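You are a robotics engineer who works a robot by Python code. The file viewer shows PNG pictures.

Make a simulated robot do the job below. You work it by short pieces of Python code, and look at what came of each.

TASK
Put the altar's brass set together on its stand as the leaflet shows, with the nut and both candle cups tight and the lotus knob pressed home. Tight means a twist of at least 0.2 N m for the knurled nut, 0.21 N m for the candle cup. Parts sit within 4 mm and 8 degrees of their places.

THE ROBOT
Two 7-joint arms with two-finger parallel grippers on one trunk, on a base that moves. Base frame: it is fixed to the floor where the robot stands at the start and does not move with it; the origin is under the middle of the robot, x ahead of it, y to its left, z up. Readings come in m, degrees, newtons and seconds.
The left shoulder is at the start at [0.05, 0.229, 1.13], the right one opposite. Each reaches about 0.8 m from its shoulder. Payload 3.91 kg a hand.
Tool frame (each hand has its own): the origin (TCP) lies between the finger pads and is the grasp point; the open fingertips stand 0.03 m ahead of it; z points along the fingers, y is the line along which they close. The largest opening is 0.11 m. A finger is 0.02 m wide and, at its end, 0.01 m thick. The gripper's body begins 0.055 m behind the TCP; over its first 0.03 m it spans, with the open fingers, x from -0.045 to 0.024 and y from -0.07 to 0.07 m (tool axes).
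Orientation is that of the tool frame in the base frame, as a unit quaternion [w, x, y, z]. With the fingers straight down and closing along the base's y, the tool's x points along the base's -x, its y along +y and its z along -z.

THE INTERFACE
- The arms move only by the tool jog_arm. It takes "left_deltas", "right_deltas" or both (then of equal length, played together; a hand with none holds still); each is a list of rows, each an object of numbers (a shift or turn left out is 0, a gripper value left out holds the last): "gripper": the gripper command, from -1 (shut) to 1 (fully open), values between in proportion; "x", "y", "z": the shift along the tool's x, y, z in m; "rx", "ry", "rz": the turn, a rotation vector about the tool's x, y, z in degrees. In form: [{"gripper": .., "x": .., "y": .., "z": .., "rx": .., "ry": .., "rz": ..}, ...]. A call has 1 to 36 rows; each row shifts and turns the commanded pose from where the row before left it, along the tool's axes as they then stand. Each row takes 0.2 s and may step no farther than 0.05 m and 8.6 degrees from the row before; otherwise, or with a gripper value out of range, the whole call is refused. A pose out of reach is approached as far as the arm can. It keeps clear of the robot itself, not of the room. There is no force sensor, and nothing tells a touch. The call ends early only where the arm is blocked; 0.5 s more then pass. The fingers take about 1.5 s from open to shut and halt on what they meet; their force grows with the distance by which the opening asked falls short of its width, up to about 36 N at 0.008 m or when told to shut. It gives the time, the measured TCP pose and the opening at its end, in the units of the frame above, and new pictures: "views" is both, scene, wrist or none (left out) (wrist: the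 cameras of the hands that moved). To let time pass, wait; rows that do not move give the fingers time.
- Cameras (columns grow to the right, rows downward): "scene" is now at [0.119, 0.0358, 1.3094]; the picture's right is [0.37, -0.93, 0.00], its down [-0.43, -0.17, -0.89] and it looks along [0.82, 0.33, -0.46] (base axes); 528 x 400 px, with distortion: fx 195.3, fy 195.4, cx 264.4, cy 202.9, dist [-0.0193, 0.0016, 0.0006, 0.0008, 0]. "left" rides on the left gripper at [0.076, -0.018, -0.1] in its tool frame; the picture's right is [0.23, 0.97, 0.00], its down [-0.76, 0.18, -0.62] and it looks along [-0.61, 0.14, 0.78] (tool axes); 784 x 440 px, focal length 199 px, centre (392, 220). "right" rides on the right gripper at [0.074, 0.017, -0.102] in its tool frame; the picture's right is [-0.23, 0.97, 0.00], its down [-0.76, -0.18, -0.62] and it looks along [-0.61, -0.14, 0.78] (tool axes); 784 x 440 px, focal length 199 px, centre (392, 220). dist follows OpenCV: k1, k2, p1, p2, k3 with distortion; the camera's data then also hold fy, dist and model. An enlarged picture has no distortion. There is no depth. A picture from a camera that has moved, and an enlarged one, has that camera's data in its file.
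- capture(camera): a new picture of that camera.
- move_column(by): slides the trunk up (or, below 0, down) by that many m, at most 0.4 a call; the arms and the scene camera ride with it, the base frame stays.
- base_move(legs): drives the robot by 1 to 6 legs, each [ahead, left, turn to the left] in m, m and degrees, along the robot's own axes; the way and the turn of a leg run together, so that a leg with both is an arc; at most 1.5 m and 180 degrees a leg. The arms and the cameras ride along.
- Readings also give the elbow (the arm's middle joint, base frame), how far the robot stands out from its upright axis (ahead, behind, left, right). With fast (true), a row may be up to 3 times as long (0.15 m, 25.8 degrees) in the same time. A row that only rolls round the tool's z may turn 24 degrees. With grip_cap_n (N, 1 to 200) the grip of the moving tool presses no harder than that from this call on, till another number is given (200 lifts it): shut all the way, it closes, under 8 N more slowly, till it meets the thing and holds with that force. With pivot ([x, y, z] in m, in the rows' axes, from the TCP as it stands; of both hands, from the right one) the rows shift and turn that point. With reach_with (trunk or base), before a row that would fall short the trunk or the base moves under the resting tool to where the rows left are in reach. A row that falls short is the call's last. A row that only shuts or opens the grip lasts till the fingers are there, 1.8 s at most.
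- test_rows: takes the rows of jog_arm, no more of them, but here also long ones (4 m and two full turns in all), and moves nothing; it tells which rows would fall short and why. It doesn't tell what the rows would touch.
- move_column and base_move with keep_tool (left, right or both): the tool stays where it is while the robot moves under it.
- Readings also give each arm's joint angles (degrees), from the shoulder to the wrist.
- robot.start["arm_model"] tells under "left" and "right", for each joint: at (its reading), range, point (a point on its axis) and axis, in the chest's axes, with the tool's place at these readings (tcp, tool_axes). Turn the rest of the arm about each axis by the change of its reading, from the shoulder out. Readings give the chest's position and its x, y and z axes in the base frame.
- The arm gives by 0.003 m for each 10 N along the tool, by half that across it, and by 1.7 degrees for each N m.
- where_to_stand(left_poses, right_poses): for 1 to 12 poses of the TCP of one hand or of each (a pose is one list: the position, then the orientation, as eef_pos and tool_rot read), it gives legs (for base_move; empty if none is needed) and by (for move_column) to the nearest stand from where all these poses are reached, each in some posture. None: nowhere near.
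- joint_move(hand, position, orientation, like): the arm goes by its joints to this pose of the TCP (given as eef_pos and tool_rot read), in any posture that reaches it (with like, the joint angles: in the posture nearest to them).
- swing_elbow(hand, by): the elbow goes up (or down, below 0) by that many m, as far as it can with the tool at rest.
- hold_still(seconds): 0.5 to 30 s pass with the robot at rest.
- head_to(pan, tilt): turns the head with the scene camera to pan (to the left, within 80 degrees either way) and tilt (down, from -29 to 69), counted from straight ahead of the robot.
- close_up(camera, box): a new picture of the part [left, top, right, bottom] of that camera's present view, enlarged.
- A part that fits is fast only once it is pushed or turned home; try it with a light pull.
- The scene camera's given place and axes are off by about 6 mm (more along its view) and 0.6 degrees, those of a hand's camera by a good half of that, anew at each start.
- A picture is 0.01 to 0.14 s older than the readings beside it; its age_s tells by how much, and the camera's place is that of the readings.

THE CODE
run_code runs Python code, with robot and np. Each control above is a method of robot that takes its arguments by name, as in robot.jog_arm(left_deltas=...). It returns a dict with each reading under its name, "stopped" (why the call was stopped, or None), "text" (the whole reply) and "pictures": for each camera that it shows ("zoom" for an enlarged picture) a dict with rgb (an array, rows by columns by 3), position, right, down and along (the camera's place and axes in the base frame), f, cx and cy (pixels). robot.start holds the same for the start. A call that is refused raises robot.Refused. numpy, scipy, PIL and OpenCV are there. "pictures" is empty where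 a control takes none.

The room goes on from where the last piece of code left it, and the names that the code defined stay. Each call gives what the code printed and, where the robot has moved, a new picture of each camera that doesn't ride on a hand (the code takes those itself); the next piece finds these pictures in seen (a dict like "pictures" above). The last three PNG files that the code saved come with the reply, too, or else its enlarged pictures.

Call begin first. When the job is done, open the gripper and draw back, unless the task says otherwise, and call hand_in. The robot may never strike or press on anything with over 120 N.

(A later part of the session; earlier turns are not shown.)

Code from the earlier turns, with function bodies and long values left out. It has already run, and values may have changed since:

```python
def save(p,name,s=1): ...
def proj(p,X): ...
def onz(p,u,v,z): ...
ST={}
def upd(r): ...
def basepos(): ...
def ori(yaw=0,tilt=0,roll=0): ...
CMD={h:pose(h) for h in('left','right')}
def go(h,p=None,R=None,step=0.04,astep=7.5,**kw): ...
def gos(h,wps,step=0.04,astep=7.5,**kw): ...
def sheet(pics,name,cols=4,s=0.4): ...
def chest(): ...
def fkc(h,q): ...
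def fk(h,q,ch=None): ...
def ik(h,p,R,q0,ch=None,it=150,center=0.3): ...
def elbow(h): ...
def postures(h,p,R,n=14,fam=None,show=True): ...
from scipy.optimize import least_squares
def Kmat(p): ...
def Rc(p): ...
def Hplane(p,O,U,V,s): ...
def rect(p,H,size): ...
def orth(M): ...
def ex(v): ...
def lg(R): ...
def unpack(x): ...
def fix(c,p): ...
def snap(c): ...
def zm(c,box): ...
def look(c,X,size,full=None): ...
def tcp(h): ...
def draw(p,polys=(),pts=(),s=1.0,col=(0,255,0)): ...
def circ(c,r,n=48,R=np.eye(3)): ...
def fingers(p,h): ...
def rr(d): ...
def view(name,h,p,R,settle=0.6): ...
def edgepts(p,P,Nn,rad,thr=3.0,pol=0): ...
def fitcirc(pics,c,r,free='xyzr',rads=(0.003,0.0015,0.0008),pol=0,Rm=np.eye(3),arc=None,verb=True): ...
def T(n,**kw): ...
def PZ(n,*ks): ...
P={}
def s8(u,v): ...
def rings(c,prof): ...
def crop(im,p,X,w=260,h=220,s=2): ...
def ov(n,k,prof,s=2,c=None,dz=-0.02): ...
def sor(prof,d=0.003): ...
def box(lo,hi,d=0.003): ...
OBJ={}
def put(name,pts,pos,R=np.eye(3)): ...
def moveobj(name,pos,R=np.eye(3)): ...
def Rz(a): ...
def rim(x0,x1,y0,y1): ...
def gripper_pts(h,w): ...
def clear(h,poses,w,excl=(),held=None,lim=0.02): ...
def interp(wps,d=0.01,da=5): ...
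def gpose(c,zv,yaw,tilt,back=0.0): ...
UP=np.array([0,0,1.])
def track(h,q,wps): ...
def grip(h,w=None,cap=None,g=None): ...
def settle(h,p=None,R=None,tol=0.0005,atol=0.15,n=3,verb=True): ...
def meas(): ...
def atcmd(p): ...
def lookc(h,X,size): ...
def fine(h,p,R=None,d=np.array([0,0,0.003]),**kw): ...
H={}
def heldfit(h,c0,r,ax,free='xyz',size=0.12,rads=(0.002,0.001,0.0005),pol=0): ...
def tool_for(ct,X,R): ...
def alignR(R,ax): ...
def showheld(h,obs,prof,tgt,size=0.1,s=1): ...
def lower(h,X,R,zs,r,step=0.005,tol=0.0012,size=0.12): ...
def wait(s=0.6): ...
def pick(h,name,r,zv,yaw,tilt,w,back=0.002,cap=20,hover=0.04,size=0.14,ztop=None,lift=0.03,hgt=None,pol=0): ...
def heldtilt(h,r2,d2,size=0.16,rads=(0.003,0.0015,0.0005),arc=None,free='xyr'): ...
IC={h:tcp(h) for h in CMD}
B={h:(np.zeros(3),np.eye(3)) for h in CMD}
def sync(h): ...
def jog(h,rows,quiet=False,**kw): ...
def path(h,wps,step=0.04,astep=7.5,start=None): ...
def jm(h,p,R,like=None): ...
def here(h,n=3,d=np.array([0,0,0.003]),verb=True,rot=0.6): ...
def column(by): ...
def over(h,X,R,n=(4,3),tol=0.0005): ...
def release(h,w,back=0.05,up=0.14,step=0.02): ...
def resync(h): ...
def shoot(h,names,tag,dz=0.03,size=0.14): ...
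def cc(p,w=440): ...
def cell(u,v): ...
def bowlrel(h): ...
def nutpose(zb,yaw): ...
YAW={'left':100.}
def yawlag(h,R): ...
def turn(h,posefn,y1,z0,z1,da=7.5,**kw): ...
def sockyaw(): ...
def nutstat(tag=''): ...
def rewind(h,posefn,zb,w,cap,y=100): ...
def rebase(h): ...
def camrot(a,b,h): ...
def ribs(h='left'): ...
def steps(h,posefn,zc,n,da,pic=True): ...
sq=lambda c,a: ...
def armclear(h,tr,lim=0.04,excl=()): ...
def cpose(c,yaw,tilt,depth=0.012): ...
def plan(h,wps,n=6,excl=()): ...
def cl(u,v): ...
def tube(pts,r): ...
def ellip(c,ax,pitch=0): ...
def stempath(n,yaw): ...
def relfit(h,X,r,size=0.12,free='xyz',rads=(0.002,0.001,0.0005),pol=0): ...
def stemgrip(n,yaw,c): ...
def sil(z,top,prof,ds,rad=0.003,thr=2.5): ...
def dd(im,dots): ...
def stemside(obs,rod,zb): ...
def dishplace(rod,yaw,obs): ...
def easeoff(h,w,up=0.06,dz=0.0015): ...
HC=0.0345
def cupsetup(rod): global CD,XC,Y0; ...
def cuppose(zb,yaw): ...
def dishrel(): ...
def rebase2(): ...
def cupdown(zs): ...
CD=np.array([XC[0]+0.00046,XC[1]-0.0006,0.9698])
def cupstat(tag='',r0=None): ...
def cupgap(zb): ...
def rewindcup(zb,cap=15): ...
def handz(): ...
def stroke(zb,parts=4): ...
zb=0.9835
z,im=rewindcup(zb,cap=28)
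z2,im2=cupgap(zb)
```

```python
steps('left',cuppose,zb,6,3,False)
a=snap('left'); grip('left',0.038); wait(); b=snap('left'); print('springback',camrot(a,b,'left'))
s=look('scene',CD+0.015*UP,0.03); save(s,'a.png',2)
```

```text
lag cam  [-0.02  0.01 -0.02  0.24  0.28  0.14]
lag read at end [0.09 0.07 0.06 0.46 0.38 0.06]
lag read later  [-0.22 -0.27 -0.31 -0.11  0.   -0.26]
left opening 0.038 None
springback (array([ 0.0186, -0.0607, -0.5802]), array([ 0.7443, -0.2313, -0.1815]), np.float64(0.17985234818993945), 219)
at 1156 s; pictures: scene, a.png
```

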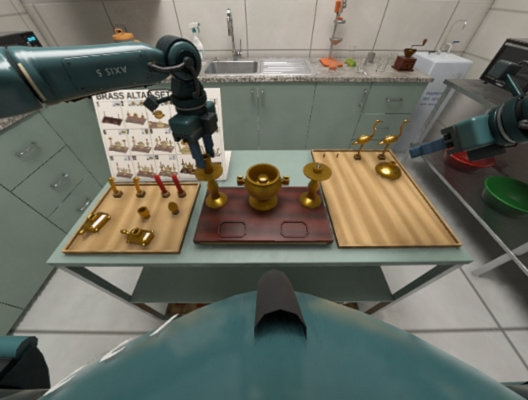

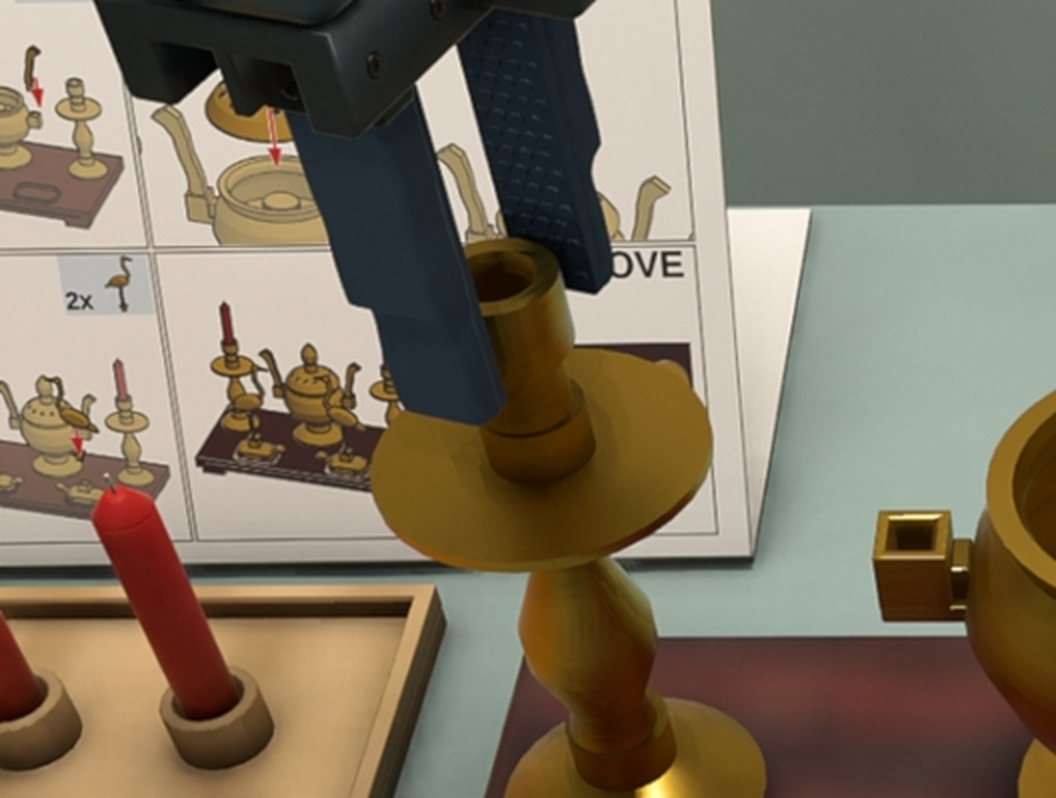

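```python
p,R=CMD['left']; go('left',p+0.07*UP,step=0.012); wait()
print({k:np.round(v,4).tolist() for k,v in P.items()}); print(list(OBJ)); print(YAW, ST['left_joint angles'], HC, H['left'])
```

```text
left at [0.7441 0.0793 1.1015] err mm [ 1.9 -1.4 -0.5] deg [-0.21  0.15 -0.5 ] open 0.038 t 1157.2
{'footA': [0.938, -0.3291, 0.856], 'ped': [0.8338, -0.3687, 0.8645], 'footB': [0.6304, -0.5652, 0.8568], 'rodR': [0.7414, -0.2111, 0.9941], 'rodC': [0.7421, -0.065, 0.9165], 'rodL': [0.7424, 0.081, 0.9951], 'bowl': [0.7548, -0.5193, 0.8963], 'sockL': [0.7634, -0.457, 0.8784], 'sockR': [0.7422, -0.5839, 0.8781], 'stem1': [1.0041, -0.3162, 0.9076], 'stem2': [1.0038, -0.3709, 0.9078], 'dish1': [0.6466, -0.3651, 0.8456], 'dish2': [0.6371, -0.4617, 0.8461], 'lid': [0.9059, -0.5379, 0.8749], 'nut': [0.762, 0.3343, 0.8758], 'cup1': [0.7026, 0.2958, 0.8603], 'cup2': [0.6598, 0.2043, 0.8606], 'lotus': [0.7186, 0.2111, 0.8749], 'cand1': [0.7932, 0.2657, 0.923], 'cand2': [0.7935, 0.2107, 0.9228], 'turt1': [0.678, 0.4351, 0.86], 'turt2': [0.6256, 0.2807, 0.86]}
['footA', 'footB', 'ped', 'stem1', 'stem2', 'dish1', 'dish2', 'lid', 'bowl', 'rodL', 'rodC', 'rodR', 'stand', 'table', 'rims', 'leaflet', 'crane1', 'crane2', 'nut', 'cup1', 'cup2', 'cand1', 'cand2', 'lotus', 'ear1', 'ear2', 'holders', 'turt1', 'turt2', 'cholders', 'pegs']
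{'left': 72} [111.3, 28.7, -99.5, 77.5, -71.9, 94.9, 119.5] 0.0345 {'ct': array([0.0002, 0.0001, 0.014 ]), 'ax': array([ 0.,  0., -1.]), 'hgt': 0.035, 'name': 'cup2', 'r': 0.014}
at 1158 s; pictures: scene
```

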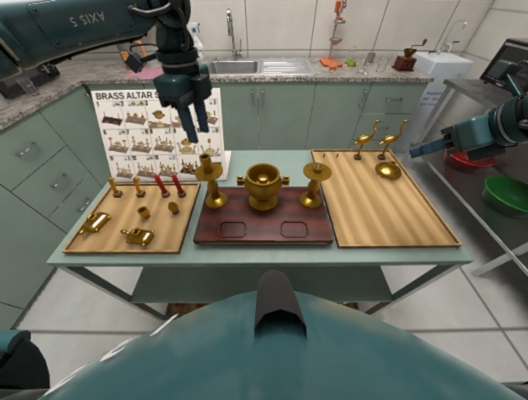

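```python
print(OBJ['cup2']['pos'], OBJ['cup1']['pos'], OBJ['dish1']['pos'], OBJ['dish2']['pos'])
for yaw in (-70,-50,-25,0,20,45):
    pg,Rg=gpose(P['cup1'],0.8445,yaw,0,0.01)
    print(yaw,clear('left',[(pg+k*0.01*UP,Rg) for k in range(6)],0.044,excl=('cup1','cup2','table')))
pg,Rg=gpose(P['cup1'],0.8445,-25,0,0.01)
r=plan('left',[(pg+0.1*UP,Rg),(pg,Rg)])
```

```text
[0.6598 0.2043 0.826 ] [0.7026 0.2958 0.826 ] [0.7424 0.081  0.9625] [ 0.7414 -0.2111  0.9625]
-70 {}
-50 {}
-25 {}
0 {}
20 {}
45 {}
margin 25 [ 91.  62. -91.  91. -89.  90.   4.] -> [ 81.  60. -95.  88. -94.  77.   3.] elbow z 1.13 {}
at 1158 s; pictures: none, as the robot has not moved
```

```python
moveobj('cup2',[0.7424,0.081,0.9842])
p,R=CMD['left']
gos('left',[([0.735,0.13,1.11],ori(45,0)),([0.71,0.28,1.10],ori(-25,0))],step=0.03); 
jm('left',pg+0.09*UP,Rg,[91,62,-91,91,-89,90,4]); grip('left',0.044)
ims=pick('left','cup1',0.014,0.8445,-25,0,0.044,back=0.01,hgt=0.035,cap=18); H['left']['ax']=np.array([0,0,-1.])
sheet(ims,'a.png',3,0.8)
```

```text
left at [0.7123 0.2811 1.1   ] err mm [2.3 1.1 0. ] deg [-0.11  0.04 -0.52] open 0.038 t 1160.9
left jm [0.7018 0.2956 0.9631] [-0.8 -0.2 -1.4] [0.04 0.11 0.18] [90.8, 61.9, -91.8, 90.5, -89.6, 89.1, 3.8] None t 1162.3
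left opening 0.0442 None
left at [0.7022 0.2942 0.915 ] err mm [-0.4 -1.6  0.5] deg [-0.07  0.15  0.18] open 0.0442 t 1163.7
circ [0.7017 0.2971 0.8603] dia 28.0 med 0.11 n 72
circ [0.7004 0.2972 0.8588] dia 28.0 med 0.03 n 72
left at [0.701  0.2972 0.8729] err mm [ 0.6 -0.1 -0.1] deg [-0.07  0.15  0.18] open 0.0442 t 1166.6
  held [ 0.24  0.68 13.88] dia 28.0 moved [ 0.87 -1.35  1.12]
left opening 0.0276 None
  held [ 0.25  0.05 14.03] dia 28.0 moved [ 0.28  0.56 -0.15]
left at [0.7008 0.296  0.903 ] err mm [ 0.4 -1.2  0. ] deg [-0.11  0.04  0.18] open 0.0274 t 1170.4
  held [ 0.3   0.04 13.96] dia 28.0 moved [ 0.05 -0.01  0.07]
at 1171 s; pictures: scene, a.png
```

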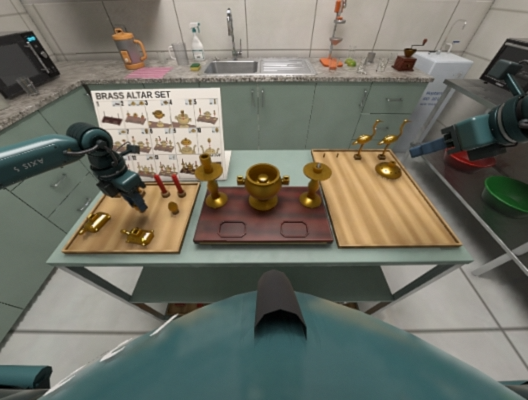

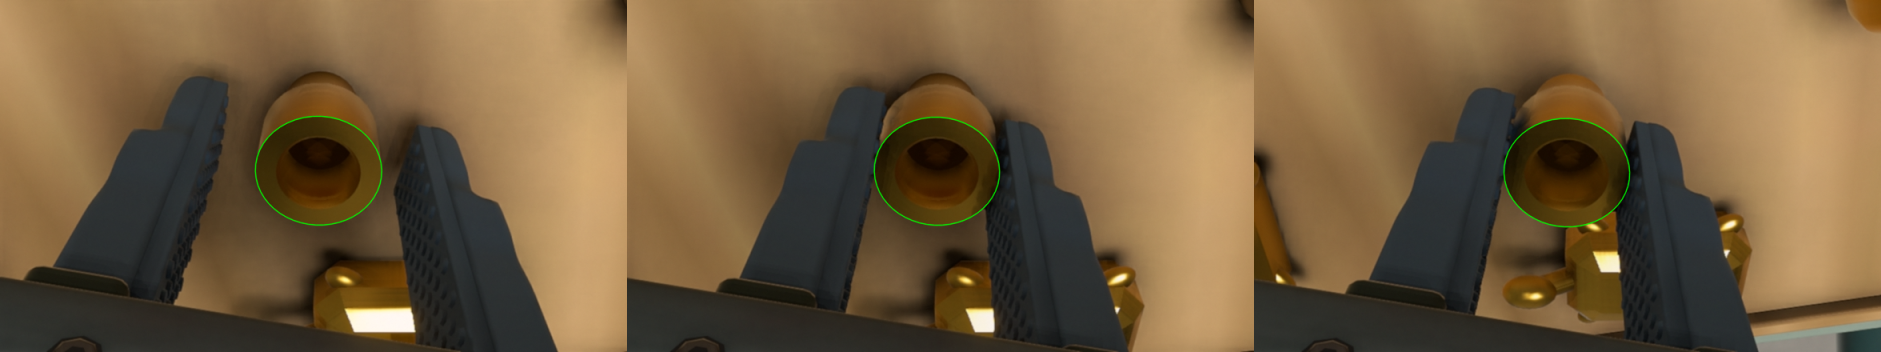

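```python
p,R=CMD['left']; gos('left',[([p[0],p[1],1.10],R),([0.70,0.2,1.11],R)],step=0.025); wait()
print({k:v for k,v in ST.items() if k not in('text',)})
```

```text
left at [0.7    0.1968 1.1107] err mm [ 0.  -3.2  0.7] deg [-0.07  0.15  0.18] open 0.0274 t 1173.9
{'stopped': None, 't': 1174.5, 'left_eef_pos': [0.6133, 0.3907, 1.1105], 'left_tool_rot': [0.001, 0.998, -0.07, -0.001], 'left_opening': 0.0274, 'left_joint angles': [103.6, 49.0, -83.4, 90.1, -80.7, 106.7, 18.1], 'left_elbow': [0.3466, 0.501, 1.2113], 'right_eef_pos': [0.7719, -0.2055, 1.0809], 'right_tool_rot': [-0.109, 0.892, 0.295, 0.324], 'right_opening': 0.0362, 'right_joint angles': [72.2, 84.6, -57.5, 118.3, -94.1, 65.0, 15.0], 'right_elbow': [0.4751, -0.4924, 1.155], 'trunk travel left (down, up)': [-0.379, 0.124], 'robot x, y, heading': [0.2302, -0.0074, 16.7], 'stands out': [0.582, 0.295, 0.515, 0.599], 'chest position': [0.2273, -0.0063, 1.1572], 'chest axes': [[0.9576, 0.2882, -0.0001], [-0.2882, 0.9576, 0.0], [0.0001, 0.0001, 1.0]], 'head pan, tilt': [-0.1, 48.0], "left joints allow a turn about the tool's z of": [190.0, -150.0], "right joints allow a turn about the tool's z of": [150.0, -180.0]}
at 1174 s; pictures: scene
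```

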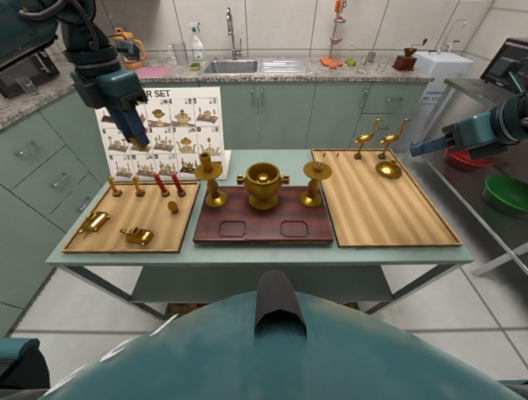

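```python
def shift(ahead,left,turn=0):
    r=upd(robot.base_move(legs=[[ahead,left,turn]])); print(r['stopped']); wait()
    for h in ('left','right'):
        p,R=tcp(h); IC[h]=(p,R); B[h]=(np.zeros(3),np.eye(3)); sync(h)
    print('base',basepos(),'chest',chest()[0])
shift(0,-0.12)
jm('left',[0.70,0.07,1.11],ori(-25,0),ST['left_joint angles'])
R0=ori(-30,0)
r=plan('left',[(np.array([*P['rodR'][:2],1.085]),R0),(np.array([*P['rodR'][:2],1.03]),R0)])
```

```text
None
base [ 0.2193 -0.1957 -0.1   ] chest [ 0.2163 -0.1921  1.1577]
left jm [0.7006 0.0704 1.1105] [0.6 0.4 0.5] [-0.07  0.15  0.05] [102.3, 48.4, -81.5, 90.5, -81.3, 107.5, 19.2] None t 1178.4
margin 23 [ 109.    2. -100.   60.  -69.   92.   27.] -> [ 104.    3. -102.   64.  -72.   87.   29.] elbow z 1.23 {}
margin 18 [ 104.    3.  -90.   60.  102.  -97. -152.] -> [  99.    4.  -92.   64.   98.  -93. -150.] elbow z 1.2 {}
at 1178 s; pictures: scene
```

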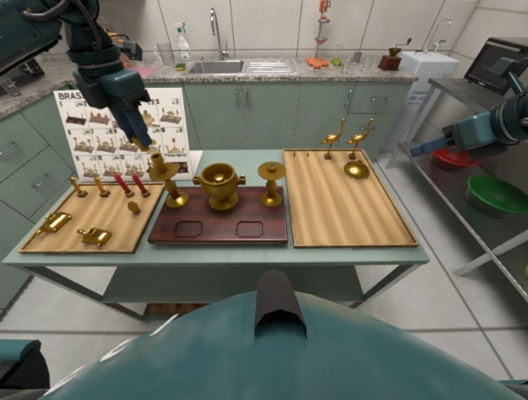

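```python
go('left',[0.72,-0.1,1.11],ori(-30,0),step=0.03)
jm('left',[0.7414,-0.2111,1.10],ori(-30,0),[109,2,-100,60,-69,92,27])
ims=cupsetup('rodR'); sheet(ims,'a.png',2,0.9)
```

```text
left at [ 0.7206 -0.1001  1.1112] err mm [ 0.6 -0.1  1.2] deg [0.05 0.11 0.1 ] open 0.0274 t 1180.1
left jm [ 0.7421 -0.2108  1.1005] [0.7 0.3 0.5] [-0.2  -0.16  0.1 ] [110.1, 2.1, -98.3, 58.9, -69.1, 93.9, 26.3] None t 1181.5
left at [ 0.7419 -0.2103  1.086 ] err mm [0.5 0.8 1. ] deg [-0.2  -0.16  0.1 ] open 0.0274 t 1182.0
103 [115.9, 0.5, -111.8, 60.1, -57.1, 86.0, 156.6]
circ [ 0.7409 -0.211   0.9941] dia 4.0 med 0.01 n 72
circ [ 0.7411 -0.2103  0.9699] dia 75.6 med 0.07 n 54
rod-dish [-0.1647 -0.6434 24.1683]
  bias [-0.2  1.8 -0. ] [ 0.04 -0.11  0.06] sd [0.1 0.1 0.8]
  part off [-0.2  1.8 -0. ] tilt [-0.11 -0.04]
  bias [-0.3  0.4 -0. ] [ 0.04 -0.1   0.06] sd [0.1 0.1 0.1]
  part off [-0.3  0.4 -0. ] tilt [-0.1  -0.04]
cup - dish [ 0.0337 -0.6547 62.3185]
at 1199 s; pictures: scene, a.png
```

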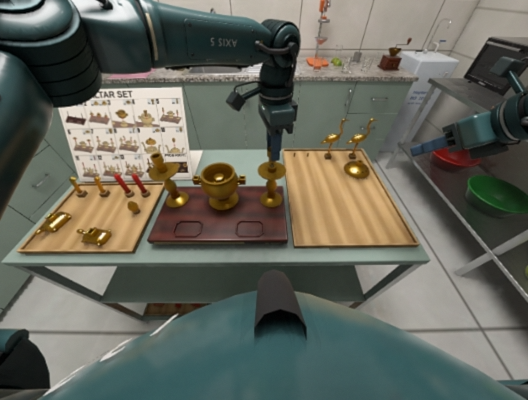

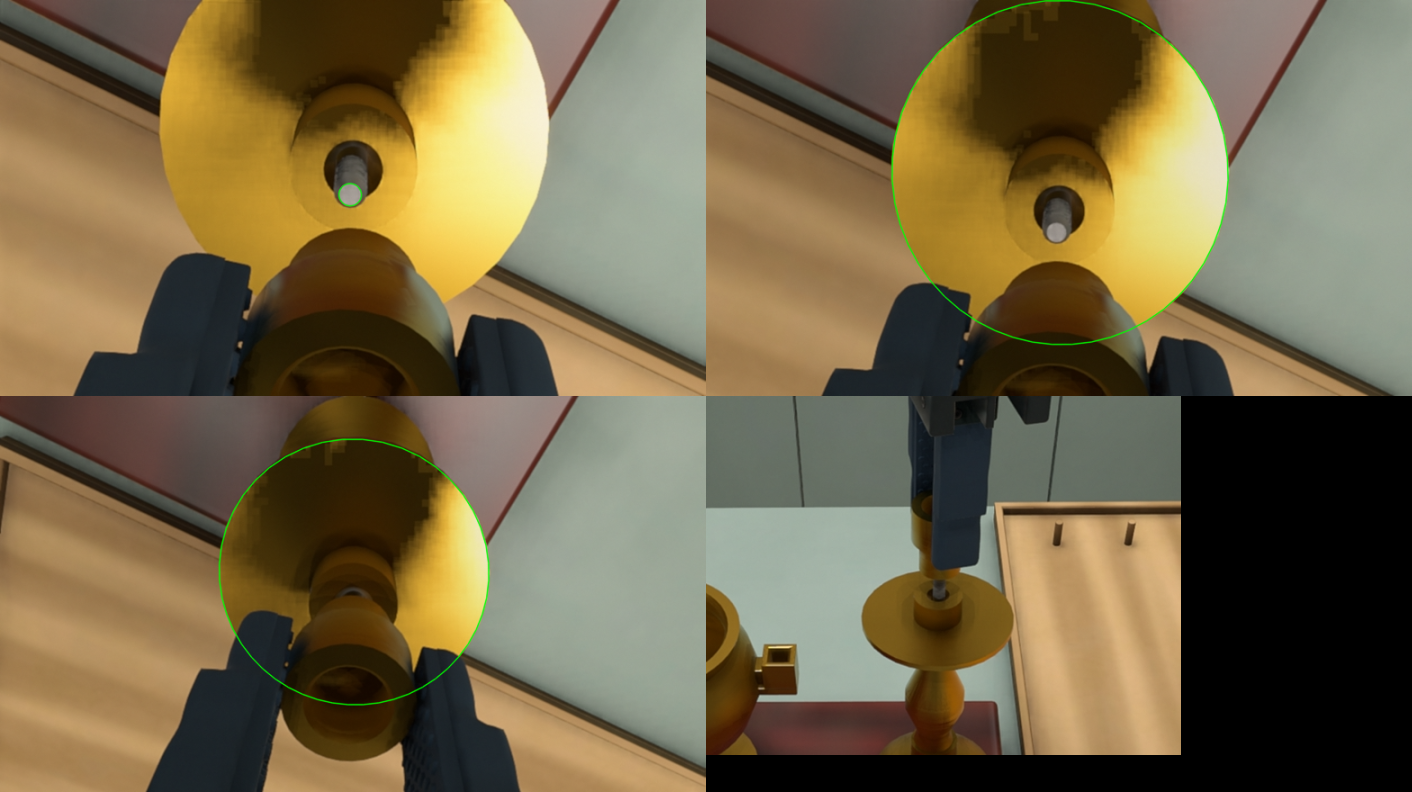

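```python
CD=np.array([XC[0]+0.00016,XC[1]+0.00064,0.9700]); rebase2(); print(YAW,Y0)
zb,im=cupdown(np.arange(0.9952,0.982,-0.002))
s=look('scene',P['rodR'],0.05); sheet([im,s],'a.png',2,1)
```

```text
{'left': 103} 103
cmd bottom 0.9952 seen 0.9954 lag 0.19 xy [ 0.33 -0.28]
cmd bottom 0.9932 seen 0.9941 lag 0.88 xy [-0.6 -0.2]
cmd bottom 0.9912 seen 0.9917 lag 0.48 xy [-0.54 -0.25]
cmd bottom 0.9892 seen 0.9894 lag 0.24 xy [ 0.26 -0.2 ]
cmd bottom 0.9872 seen 0.9874 lag 0.19 xy [ 0.35 -0.29]
cmd bottom 0.9852 seen 0.9858 lag 0.62 xy [ 0.13 -0.34]
cmd bottom 0.9832 seen 0.9858 lag 2.58 xy [ 0.07 -0.26]
at 1207 s; pictures: scene, a.png
```

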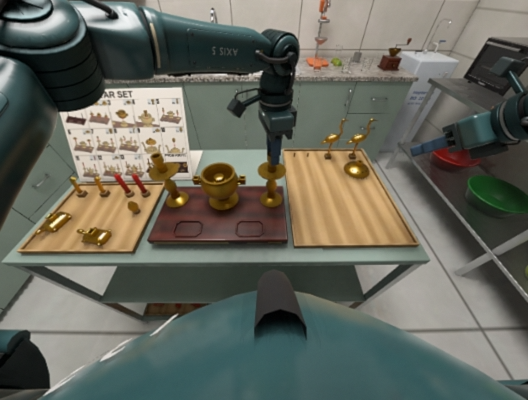

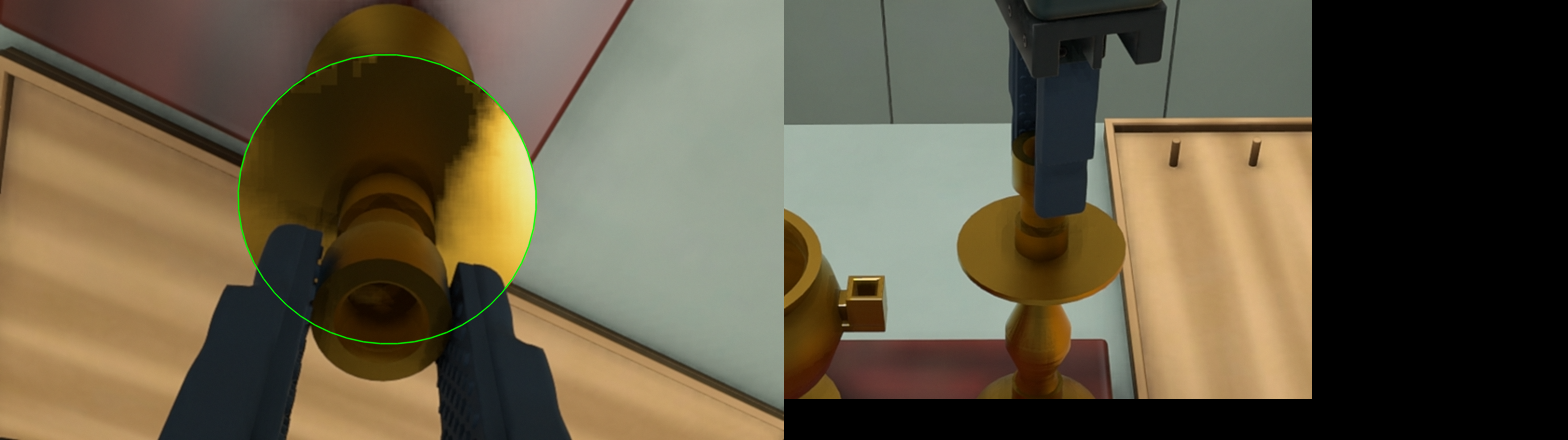

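```python
ct,im=heldfit('left',H['left']['ct'],0.014,H['left']['ax']); 
z,im2=cupgap(0.9865)
sheet([im,im2],'a.png',2,1)
```

```text
held [ 0.12  0.09 14.46] dia 28.0 moved [ 0.08 -0.17 -0.5 ]
   scene: cup bottom 0.98853
at 1207 s; pictures: a.png
```

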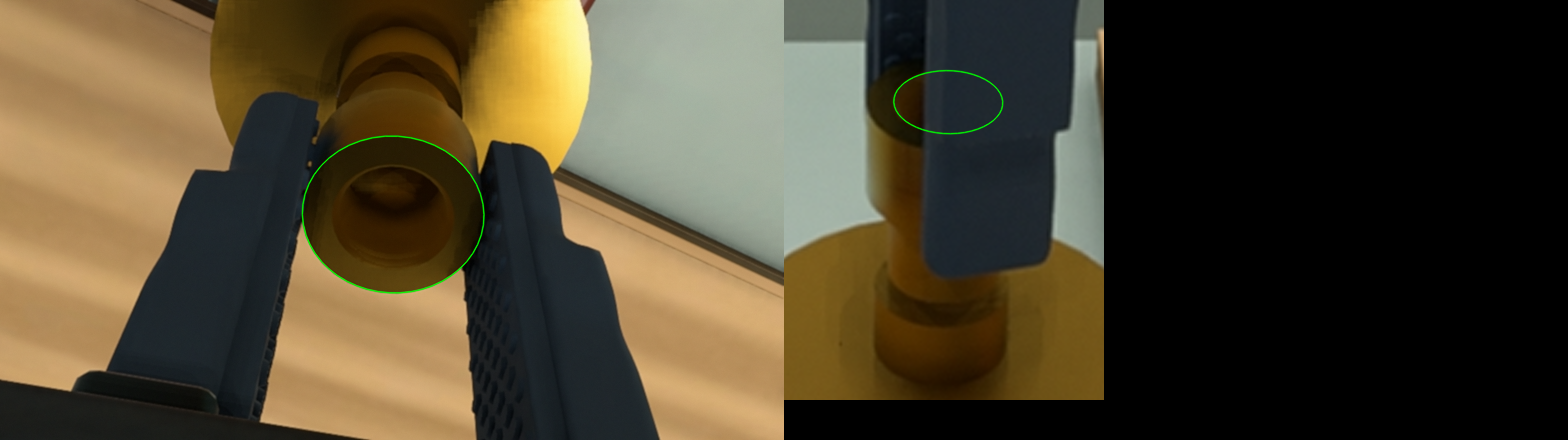

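```python
zb=0.9848; go('left',*cuppose(zb,Y0),step=0.003,quiet=True); wait()
zb=stroke(zb); z2,im2=cupgap(zb); print(ST['left_joint angles'])
sheet([im2,snap('left')],'a.png',2,1)
```

```text
stroke (sunk mm, lag, opening) [(-0.0, -0.11, 0.0274), (-0.89, 0.14, 0.0274), (-1.0, 0.12, 0.0274), (-0.96, 0.23, 0.0274)]
   scene: cup bottom 0.98359
[98.5, 3.8, -91.2, 63.4, -82.3, 93.3, -157.0]
at 1221 s; pictures: scene, a.png
```

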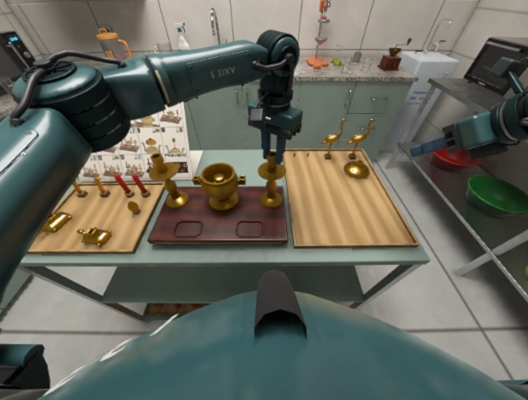

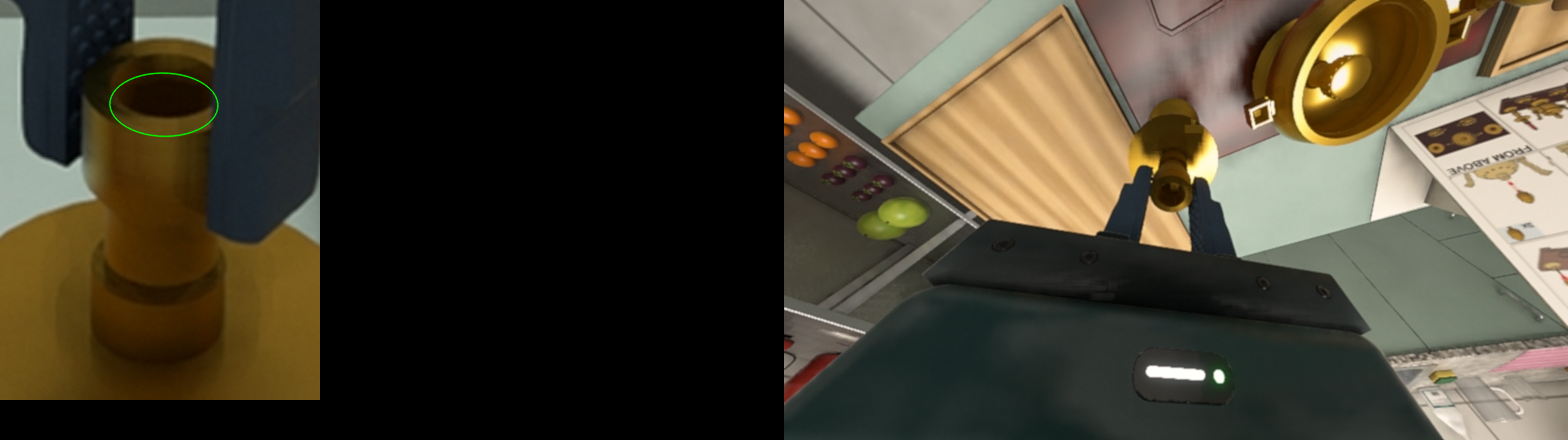

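```python
ims=[]; zb=0.9852
for k in range(2):
    z,im=rewindcup(zb); ims.append(im); zb=stroke(zb)
z2,im2=cupgap(zb); sheet(ims+[im2],'a.png',3,1); print(zb)
```

```text
left opening 0.0387 None
   scene: cup bottom 0.98547
   xy before closing [0.65 0.03 0.79]
left opening 0.0274 None
   stroke (sunk mm, lag, opening) [(0.12, 0.0, 0.0274), (-0.82, 0.03, 0.0274), (-0.93, 0.27, 0.0274), (-0.84, -0.12, 0.0274)]
left opening 0.038 None
   scene: cup bottom 0.98673
   xy before closing [-0.75 -0.62 -0.07]
left opening 0.0271 None
   stroke (sunk mm, lag, opening) [(0.13, -0.11, 0.0271), (-0.68, -0.33, 0.0271), (-0.79, 0.27, 0.0271), (-0.64, -0.24, 0.0271)]
   scene: cup bottom 0.98571
0.9834222222222221
at 1281 s; pictures: scene, a.png
```

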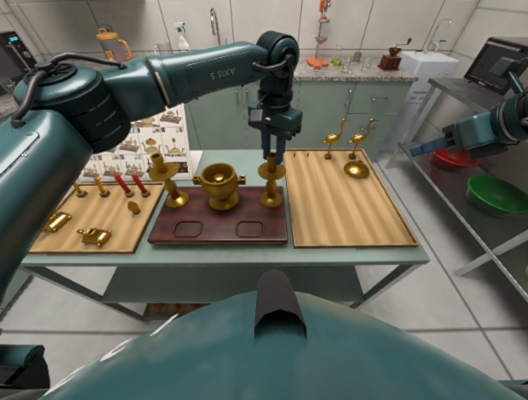

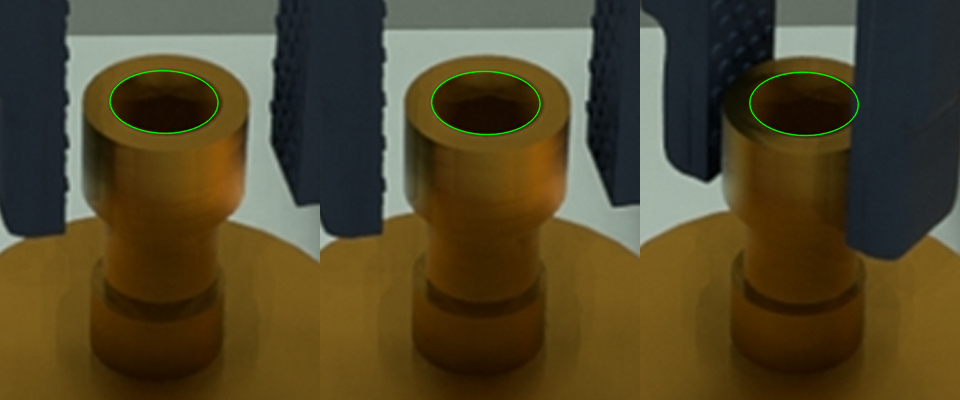

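```python
ims=[]; zb=0.9848
z,im=rewindcup(zb); ims.append(im); zb=stroke(zb,8)
z2,im2=cupgap(zb); sheet(ims+[im2],'a.png',3,1); print(zb)
```

```text
left opening 0.0384 None
   scene: cup bottom 0.98488
   xy before closing [-0.34 -0.71 -0.36]
left opening 0.0272 None
   stroke (sunk mm, lag, opening) [(0.02, -0.12, 0.0272), (0.16, -0.11, 0.0272), (-0.31, 0.04, 0.0272), (-0.7, -0.33, 0.0272), (-0.69, -0.07, 0.0272), (-1.1, -0.24, 0.0272), (-1.29, -0.28, 0.0272), (-0.91, -0.24, 0.0272)]
   scene: cup bottom 0.98495
0.9839111111111111
at 1315 s; pictures: scene, a.png
```

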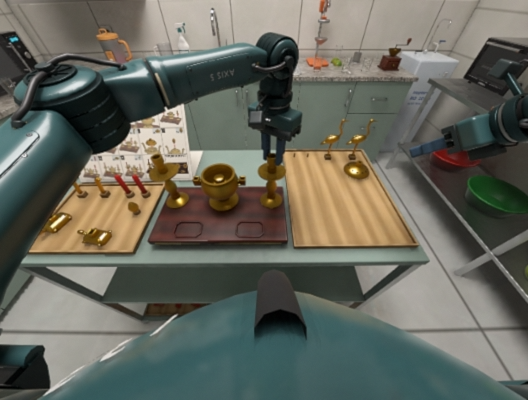

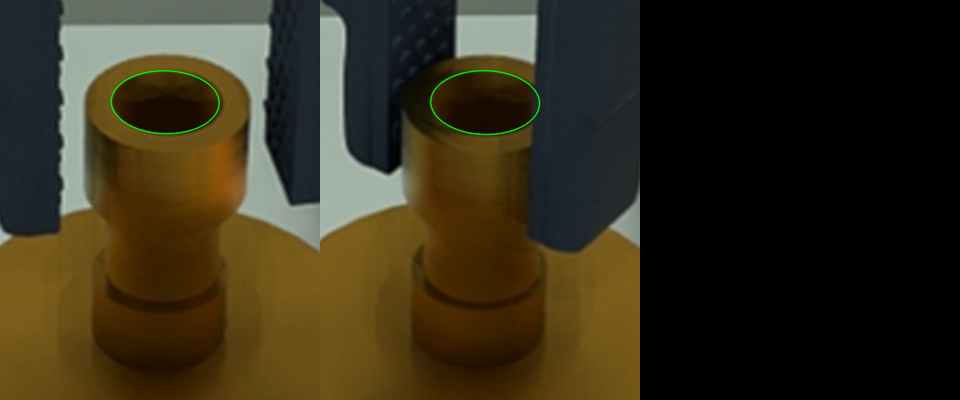

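```python
ims=[]; zb=0.9841
z,im=rewindcup(zb); ims.append(im); zb=stroke(zb,8)
z2,im2=cupgap(zb); sheet(ims+[im2],'a.png',3,1); print(zb)
```

```text
left opening 0.0383 None
   scene: cup bottom 0.98277
   xy before closing [-0.37 -0.87  0.77]
left opening 0.0264 None
   stroke (sunk mm, lag, opening) [(-0.07, -0.44, 0.0256), (-0.09, -0.21, 0.0256), (-0.45, -0.19, 0.0257), (-0.94, 0.14, 0.0257), (-0.73, 0.25, 0.0261), (-1.02, -0.24, 0.0277), (-1.04, -0.39, 0.0278), (-0.59, 0.12, 0.0271)]
   scene: cup bottom 0.98253
0.983211111111111
at 1350 s; pictures: scene, a.png
```

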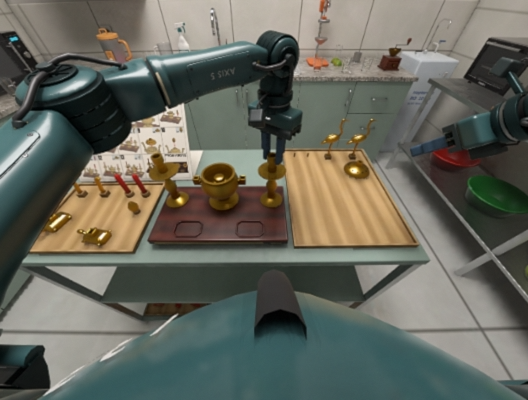

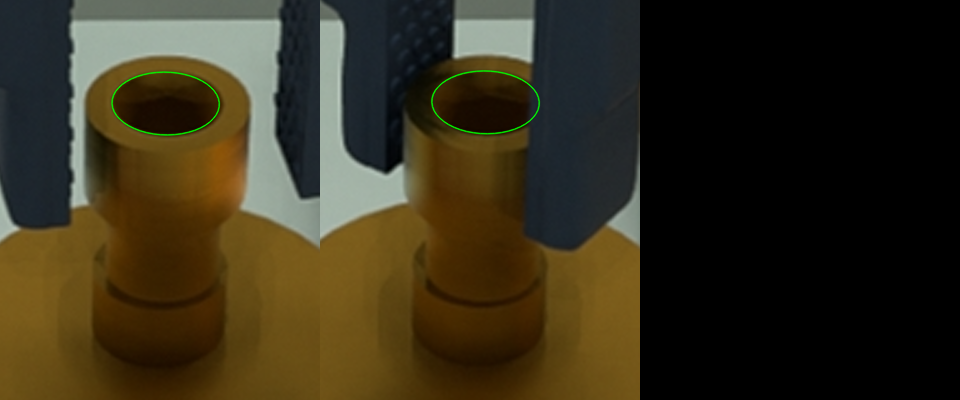

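```python
zb=0.9835
z,im=rewindcup(zb,cap=28); steps('left',cuppose,zb,10,3,False)
a=snap('left'); grip('left',0.038); wait(); b=snap('left'); print('springback',camrot(a,b,'left'))
s=look('scene',CD+0.015*UP,0.03); save(s,'a.png',1.5)
```

```text
left opening 0.038 None
   scene: cup bottom 0.9844
   xy before closing [-0.31  0.43  1.1 ]
left opening 0.0265 None
lag cam  [0.24 0.48 0.36 0.38 0.3  0.34 0.41 0.53 0.66 0.68]
lag read at end [-0.17  0.1   0.21  0.25  0.13  0.2   0.19  0.27  0.51  0.43]
lag read later  [-0.48 -0.13 -0.16 -0.16 -0.16 -0.16 -0.09 -0.01  0.04 -0.07]
left opening 0.0378 None
springback (array([-0.0146, -0.0213, -0.6233]), array([ 0.994 , -0.0284, -1.2362]), np.float64(0.2551857345607971), 143)
at 1378 s; pictures: scene, a.png
```

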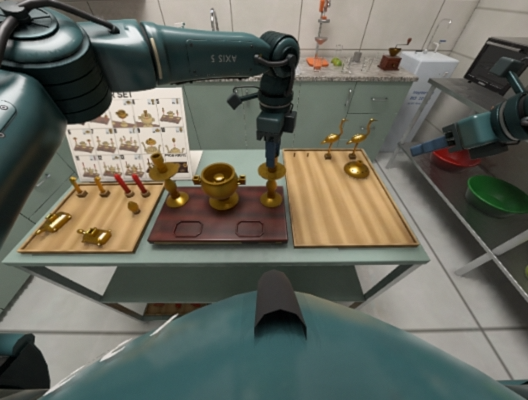

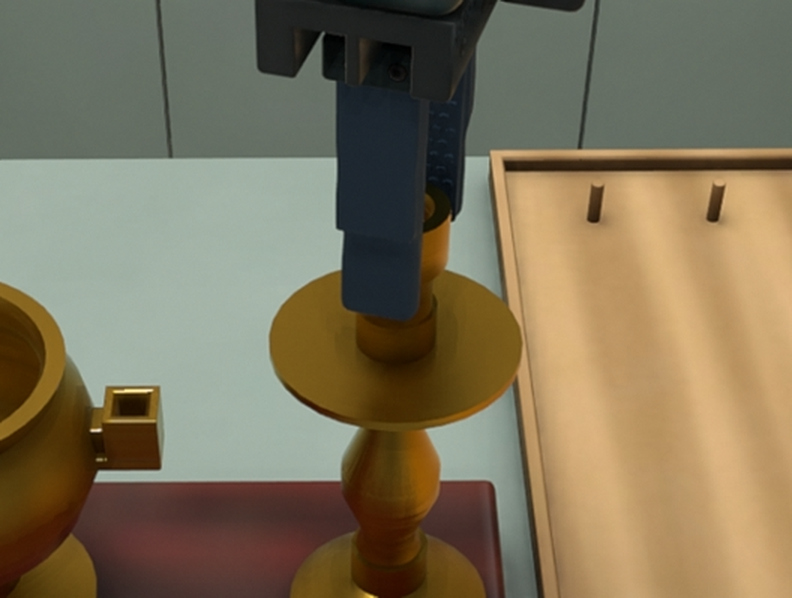

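```python
p,R=CMD['left']; go('left',p+0.06*UP,step=0.012); wait()
moveobj('cup1',[0.7414,-0.2111,0.9842])
gos('left',[([0.7414,-0.2,1.10],ori(0,0)),([0.742,-0.15,1.10],ori(-90,0))],step=0.03); wait()
print(ST['left_joint angles'])
z=look('left',[0.741,-0.1292,0.9435],0.05); save(z,'a.png',1)
```

```text
left at [ 0.7408 -0.2142  1.0913] err mm [-0.4 -2.7 -0.7] deg [ 0.26  0.01 -0.69] open 0.0378 t 1378.9
left at [ 0.7422 -0.1514  1.0996] err mm [ 0.2 -1.4 -0.4] deg [-0.25 -0.04 -0.95] open 0.0378 t 1384.4
[107.1, 12.8, -92.2, 68.0, -75.1, 97.5, -34.8]
at 1385 s; pictures: scene, a.png
```

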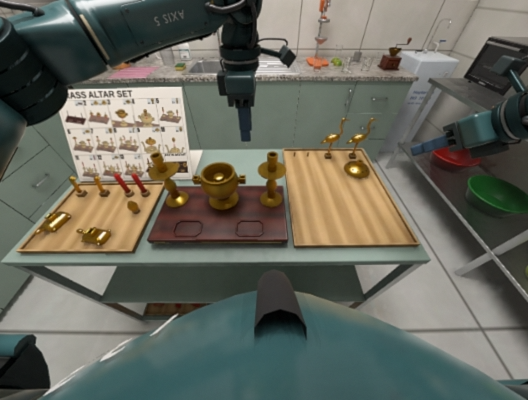

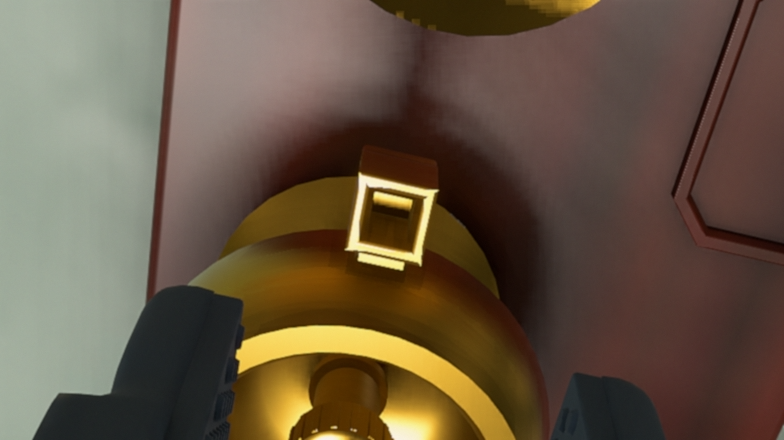

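```python
def polysamp(V,n=8,closed=True,trim=0.12):
    V=np.array(V); pts=[];tg=[]
    E=[(V[i],V[(i+1)%len(V)]) for i in range(len(V) if closed else len(V)-1)]
    for a,b in E:
        for t in np.linspace(trim,1-trim,n): pts.append(a+(b-a)*t); tg.append((b-a)/np.linalg.norm(b-a))
    return np.array(pts),np.array(tg)
def fitmodel(pics,fn,x0,free=None,rads=(0.002,0.001,0.0005),verb=True,pol=0,scale=None):
    """fn(x,p)-> (points,tangents) ; edge based"""
    x=np.array(x0,float); idx=list(range(len(x))) if free is None else list(free)
    for rad in rads:
        data=[]
        for p in pics:
            X,Tg=fn(x,p); Pp=proj(p,X); Tt=proj(p,X+Tg*1e-4)-Pp; Tt/=np.linalg.norm(Tt,axis=1)[:,None]; Nn=np.c_[Tt[:,1],-Tt[:,0]]
            Nn*=np.where(((Pp-Pp.mean(0))*Nn).sum(1)>0,1,-1)[:,None]
            sc=p['f']/((X.mean(0)-p['position'])@p['along'])
            Q,ok=edgepts(p,Pp,Nn,max(2.,rad*sc),pol=pol); data.append((p,Q,Nn,ok,sc))
        def f(y):
            xx=x.copy(); xx[idx]=y
            return np.concatenate([(((proj(p,fn(xx,p)[0])-Q)*Nn).sum(1)/sc*1000)[ok] for p,Q,Nn,ok,sc in data])
        s=least_squares(f,x[idx],loss='soft_l1' if rad>0.001 else 'cauchy',f_scale=0.2,x_scale='jac'); x[idx]=s.x
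    if verb: print('fit',np.round(x,4),'med',round(float(np.median(np.abs(s.fun))),2),'n',len(s.fun))
    return x
def rect(x): # cx,cy,cz,hx,hy,ang(deg)
    return (np.array([[1,1,0],[1,-1,0],[-1,-1,0],[-1,1,0]])*[x[3],x[4],0])@Rz(x[5]).T+x[:3]
rectf=lambda x,p: polysamp(rect(x))
cl=lambda V:np.vstack([V,V[:1]])
SK={'R':[], 'L':[], 'tR':[], 'tL':[]}
tg={'R':[0.741,-0.1292,0.9435],'L':[0.7418,-0.0007,0.9435],'tR':[0.645,-0.145,0.855],'tL':[0.645,0.015,0.855]}
def allviews(keys):
    f=snap('left')
    for k in keys:
        try: SK[k].append(look('left',tg[k],0.04 if len(k)==1 else 0.11,f))
        except Exception as e: print(k,e)
allviews(['R','L','tR','tL'])
go('left',[0.70,-0.10,1.09],ori(-20,0),step=0.03); wait(); allviews(['R','L'])
go('left',[0.70,-0.04,1.09],ori(70,0),step=0.03); wait(); allviews(['R','L','tR','tL'])
go('left',[0.70,-0.065,1.09],ori(110,0),step=0.03); wait(); allviews(['R','L','tR','tL'])
sheet(SK['R']+SK['L'],'a.png',4,0.6); sheet(SK['tR']+SK['tL'],'b.png',3,0.8)
```

```text
left at [ 0.7009 -0.1006  1.0909] err mm [ 0.9 -0.6  0.9] deg [-0.11  0.04 -0.47] open 0.0378 t 1387.4
left at [ 0.7013 -0.0401  1.0891] err mm [ 1.3 -0.1 -0.9] deg [-0.1   0.2  -0.45] open 0.0378 t 1390.8
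left at [ 0.7009 -0.0656  1.0904] err mm [ 0.9 -0.6  0.4] deg [-0.09  0.24 -0.8 ] open 0.0378 t 1393.1
at 1394 s; pictures: scene, a.png, b.png
```

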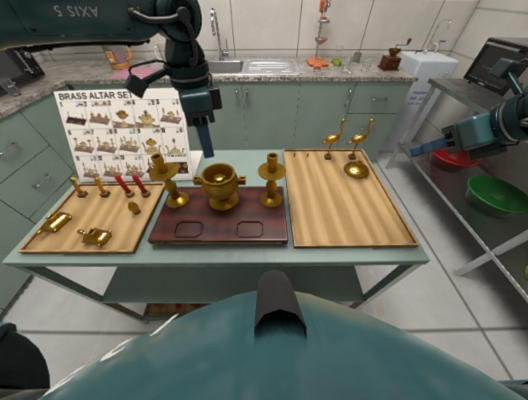

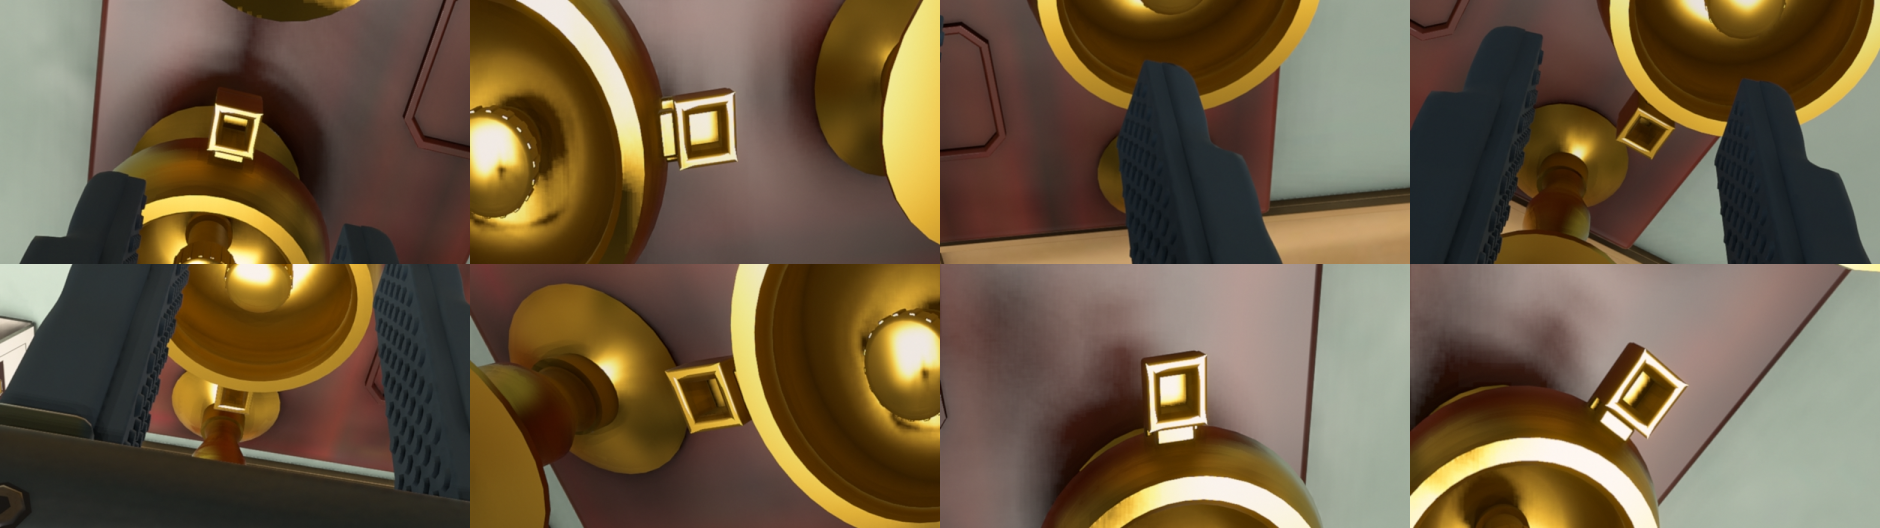

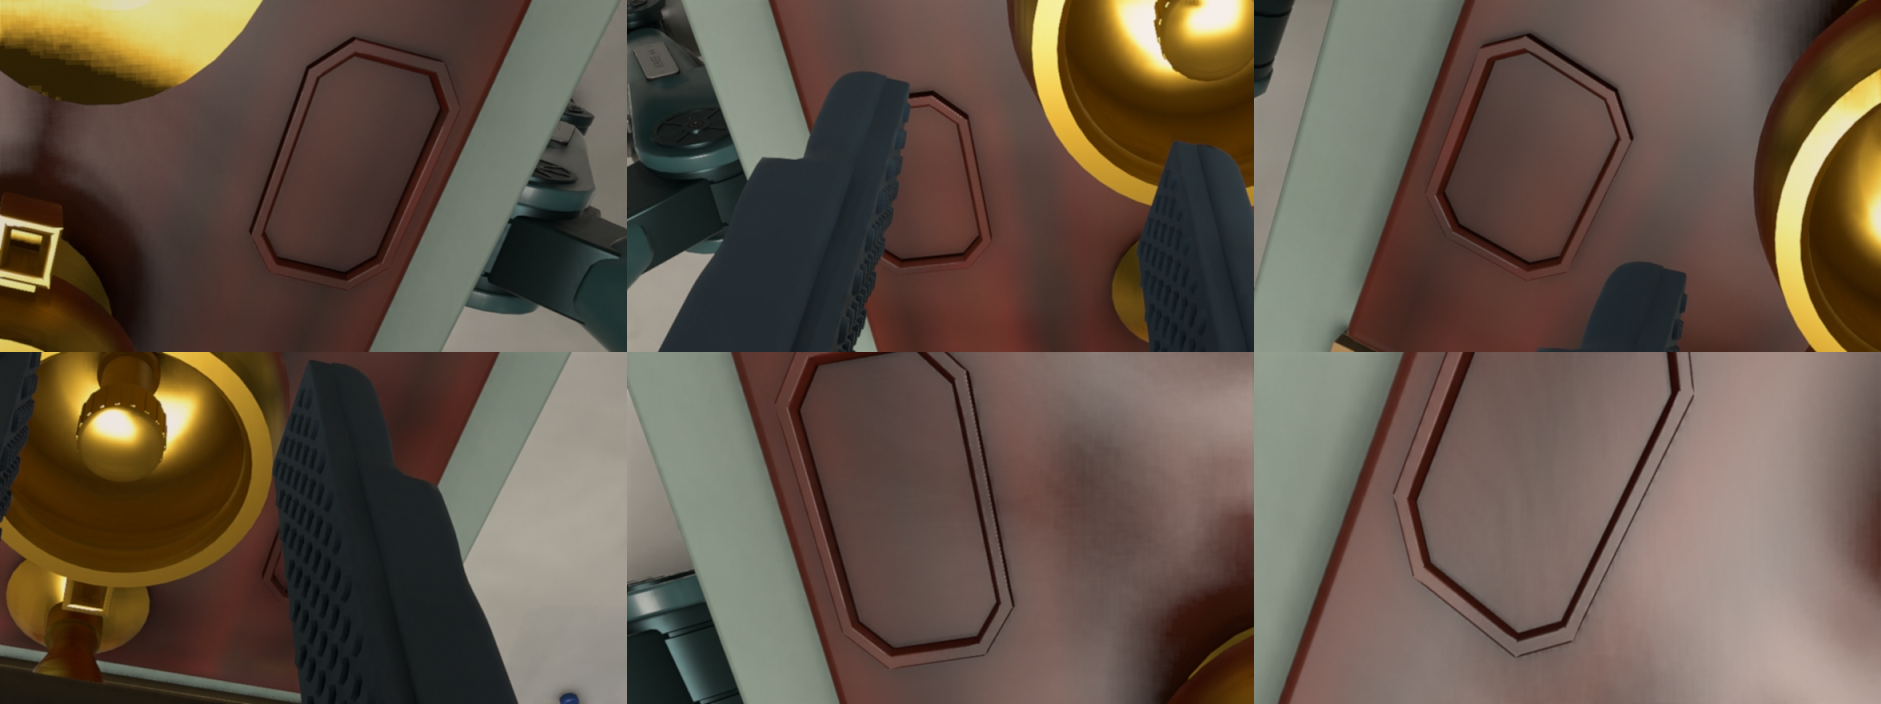

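```python
ims=[]
for k,vs in (('R',[0,1,3]),('L',[1,2,3])):
    pics=[SK[k][i] for i in vs]
    x=fitmodel(pics,rectf,[*tg[k],0.008,0.008,0],pol=-1)
    xi=fitmodel(pics,rectf,[*x[:3],0.0055,0.0055,x[5]],free=[0,1,2,3,4],pol=1,rads=(0.001,0.0005))
    P['s'+k]=x
    for p in pics:
        u,v=proj(p,x[:3]).astype(int); im=draw(p,[cl(rect(x)),(cl(rect(xi)),(255,0,255))],s=3); ims.append(im[max(0,v*3-250):v*3+250,max(0,u*3-250):u*3+250])
sheet(ims,'a.png',3,1)
def octa(x): # cx,cy,cz,hx,hy,ch,ang
    a,b,c=x[3],x[4],x[5]
    return np.array([[a,b-c,0],[a,-b+c,0],[a-c,-b,0],[-a+c,-b,0],[-a,-b+c,0],[-a,b-c,0],[-a+c,b,0],[a-c,b,0]])@Rz(x[6]).T+x[:3]
p=SK['tR'][2]
for uv in [(1527-1254,52),(1610-1254,99),(1619-1254,137),(1560-1254,256),(1530-1254,265),(1455-1254,228),(1437-1254,194),(1490-1254,60)]:
    print(np.round(onz(p,uv[0]/0.8,uv[1]/0.8,0.855),4))
```

```text
fit [ 0.7409 -0.1293  0.944   0.008   0.008   0.0067] med 0.1 n 92
fit [ 0.7407 -0.1291  0.944   0.006   0.0062  0.0067] med 0.1 n 66
fit [ 0.7416 -0.0006  0.9442  0.008   0.008   0.0133] med 0.06 n 80
fit [ 0.7416 -0.0007  0.9437  0.0057  0.0063  0.0133] med 0.04 n 59
[ 0.6189 -0.1155  0.855 ]
[ 0.6472 -0.1142  0.855 ]
[ 0.6548 -0.1236  0.855 ]
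[ 0.654  -0.1734  0.855 ]
[ 0.646  -0.1825  0.855 ]
[ 0.6182 -0.1839  0.855 ]
[ 0.6089 -0.1755  0.855 ]
[ 0.6097 -0.1241  0.855 ]
at 1394 s; pictures: a.png
```

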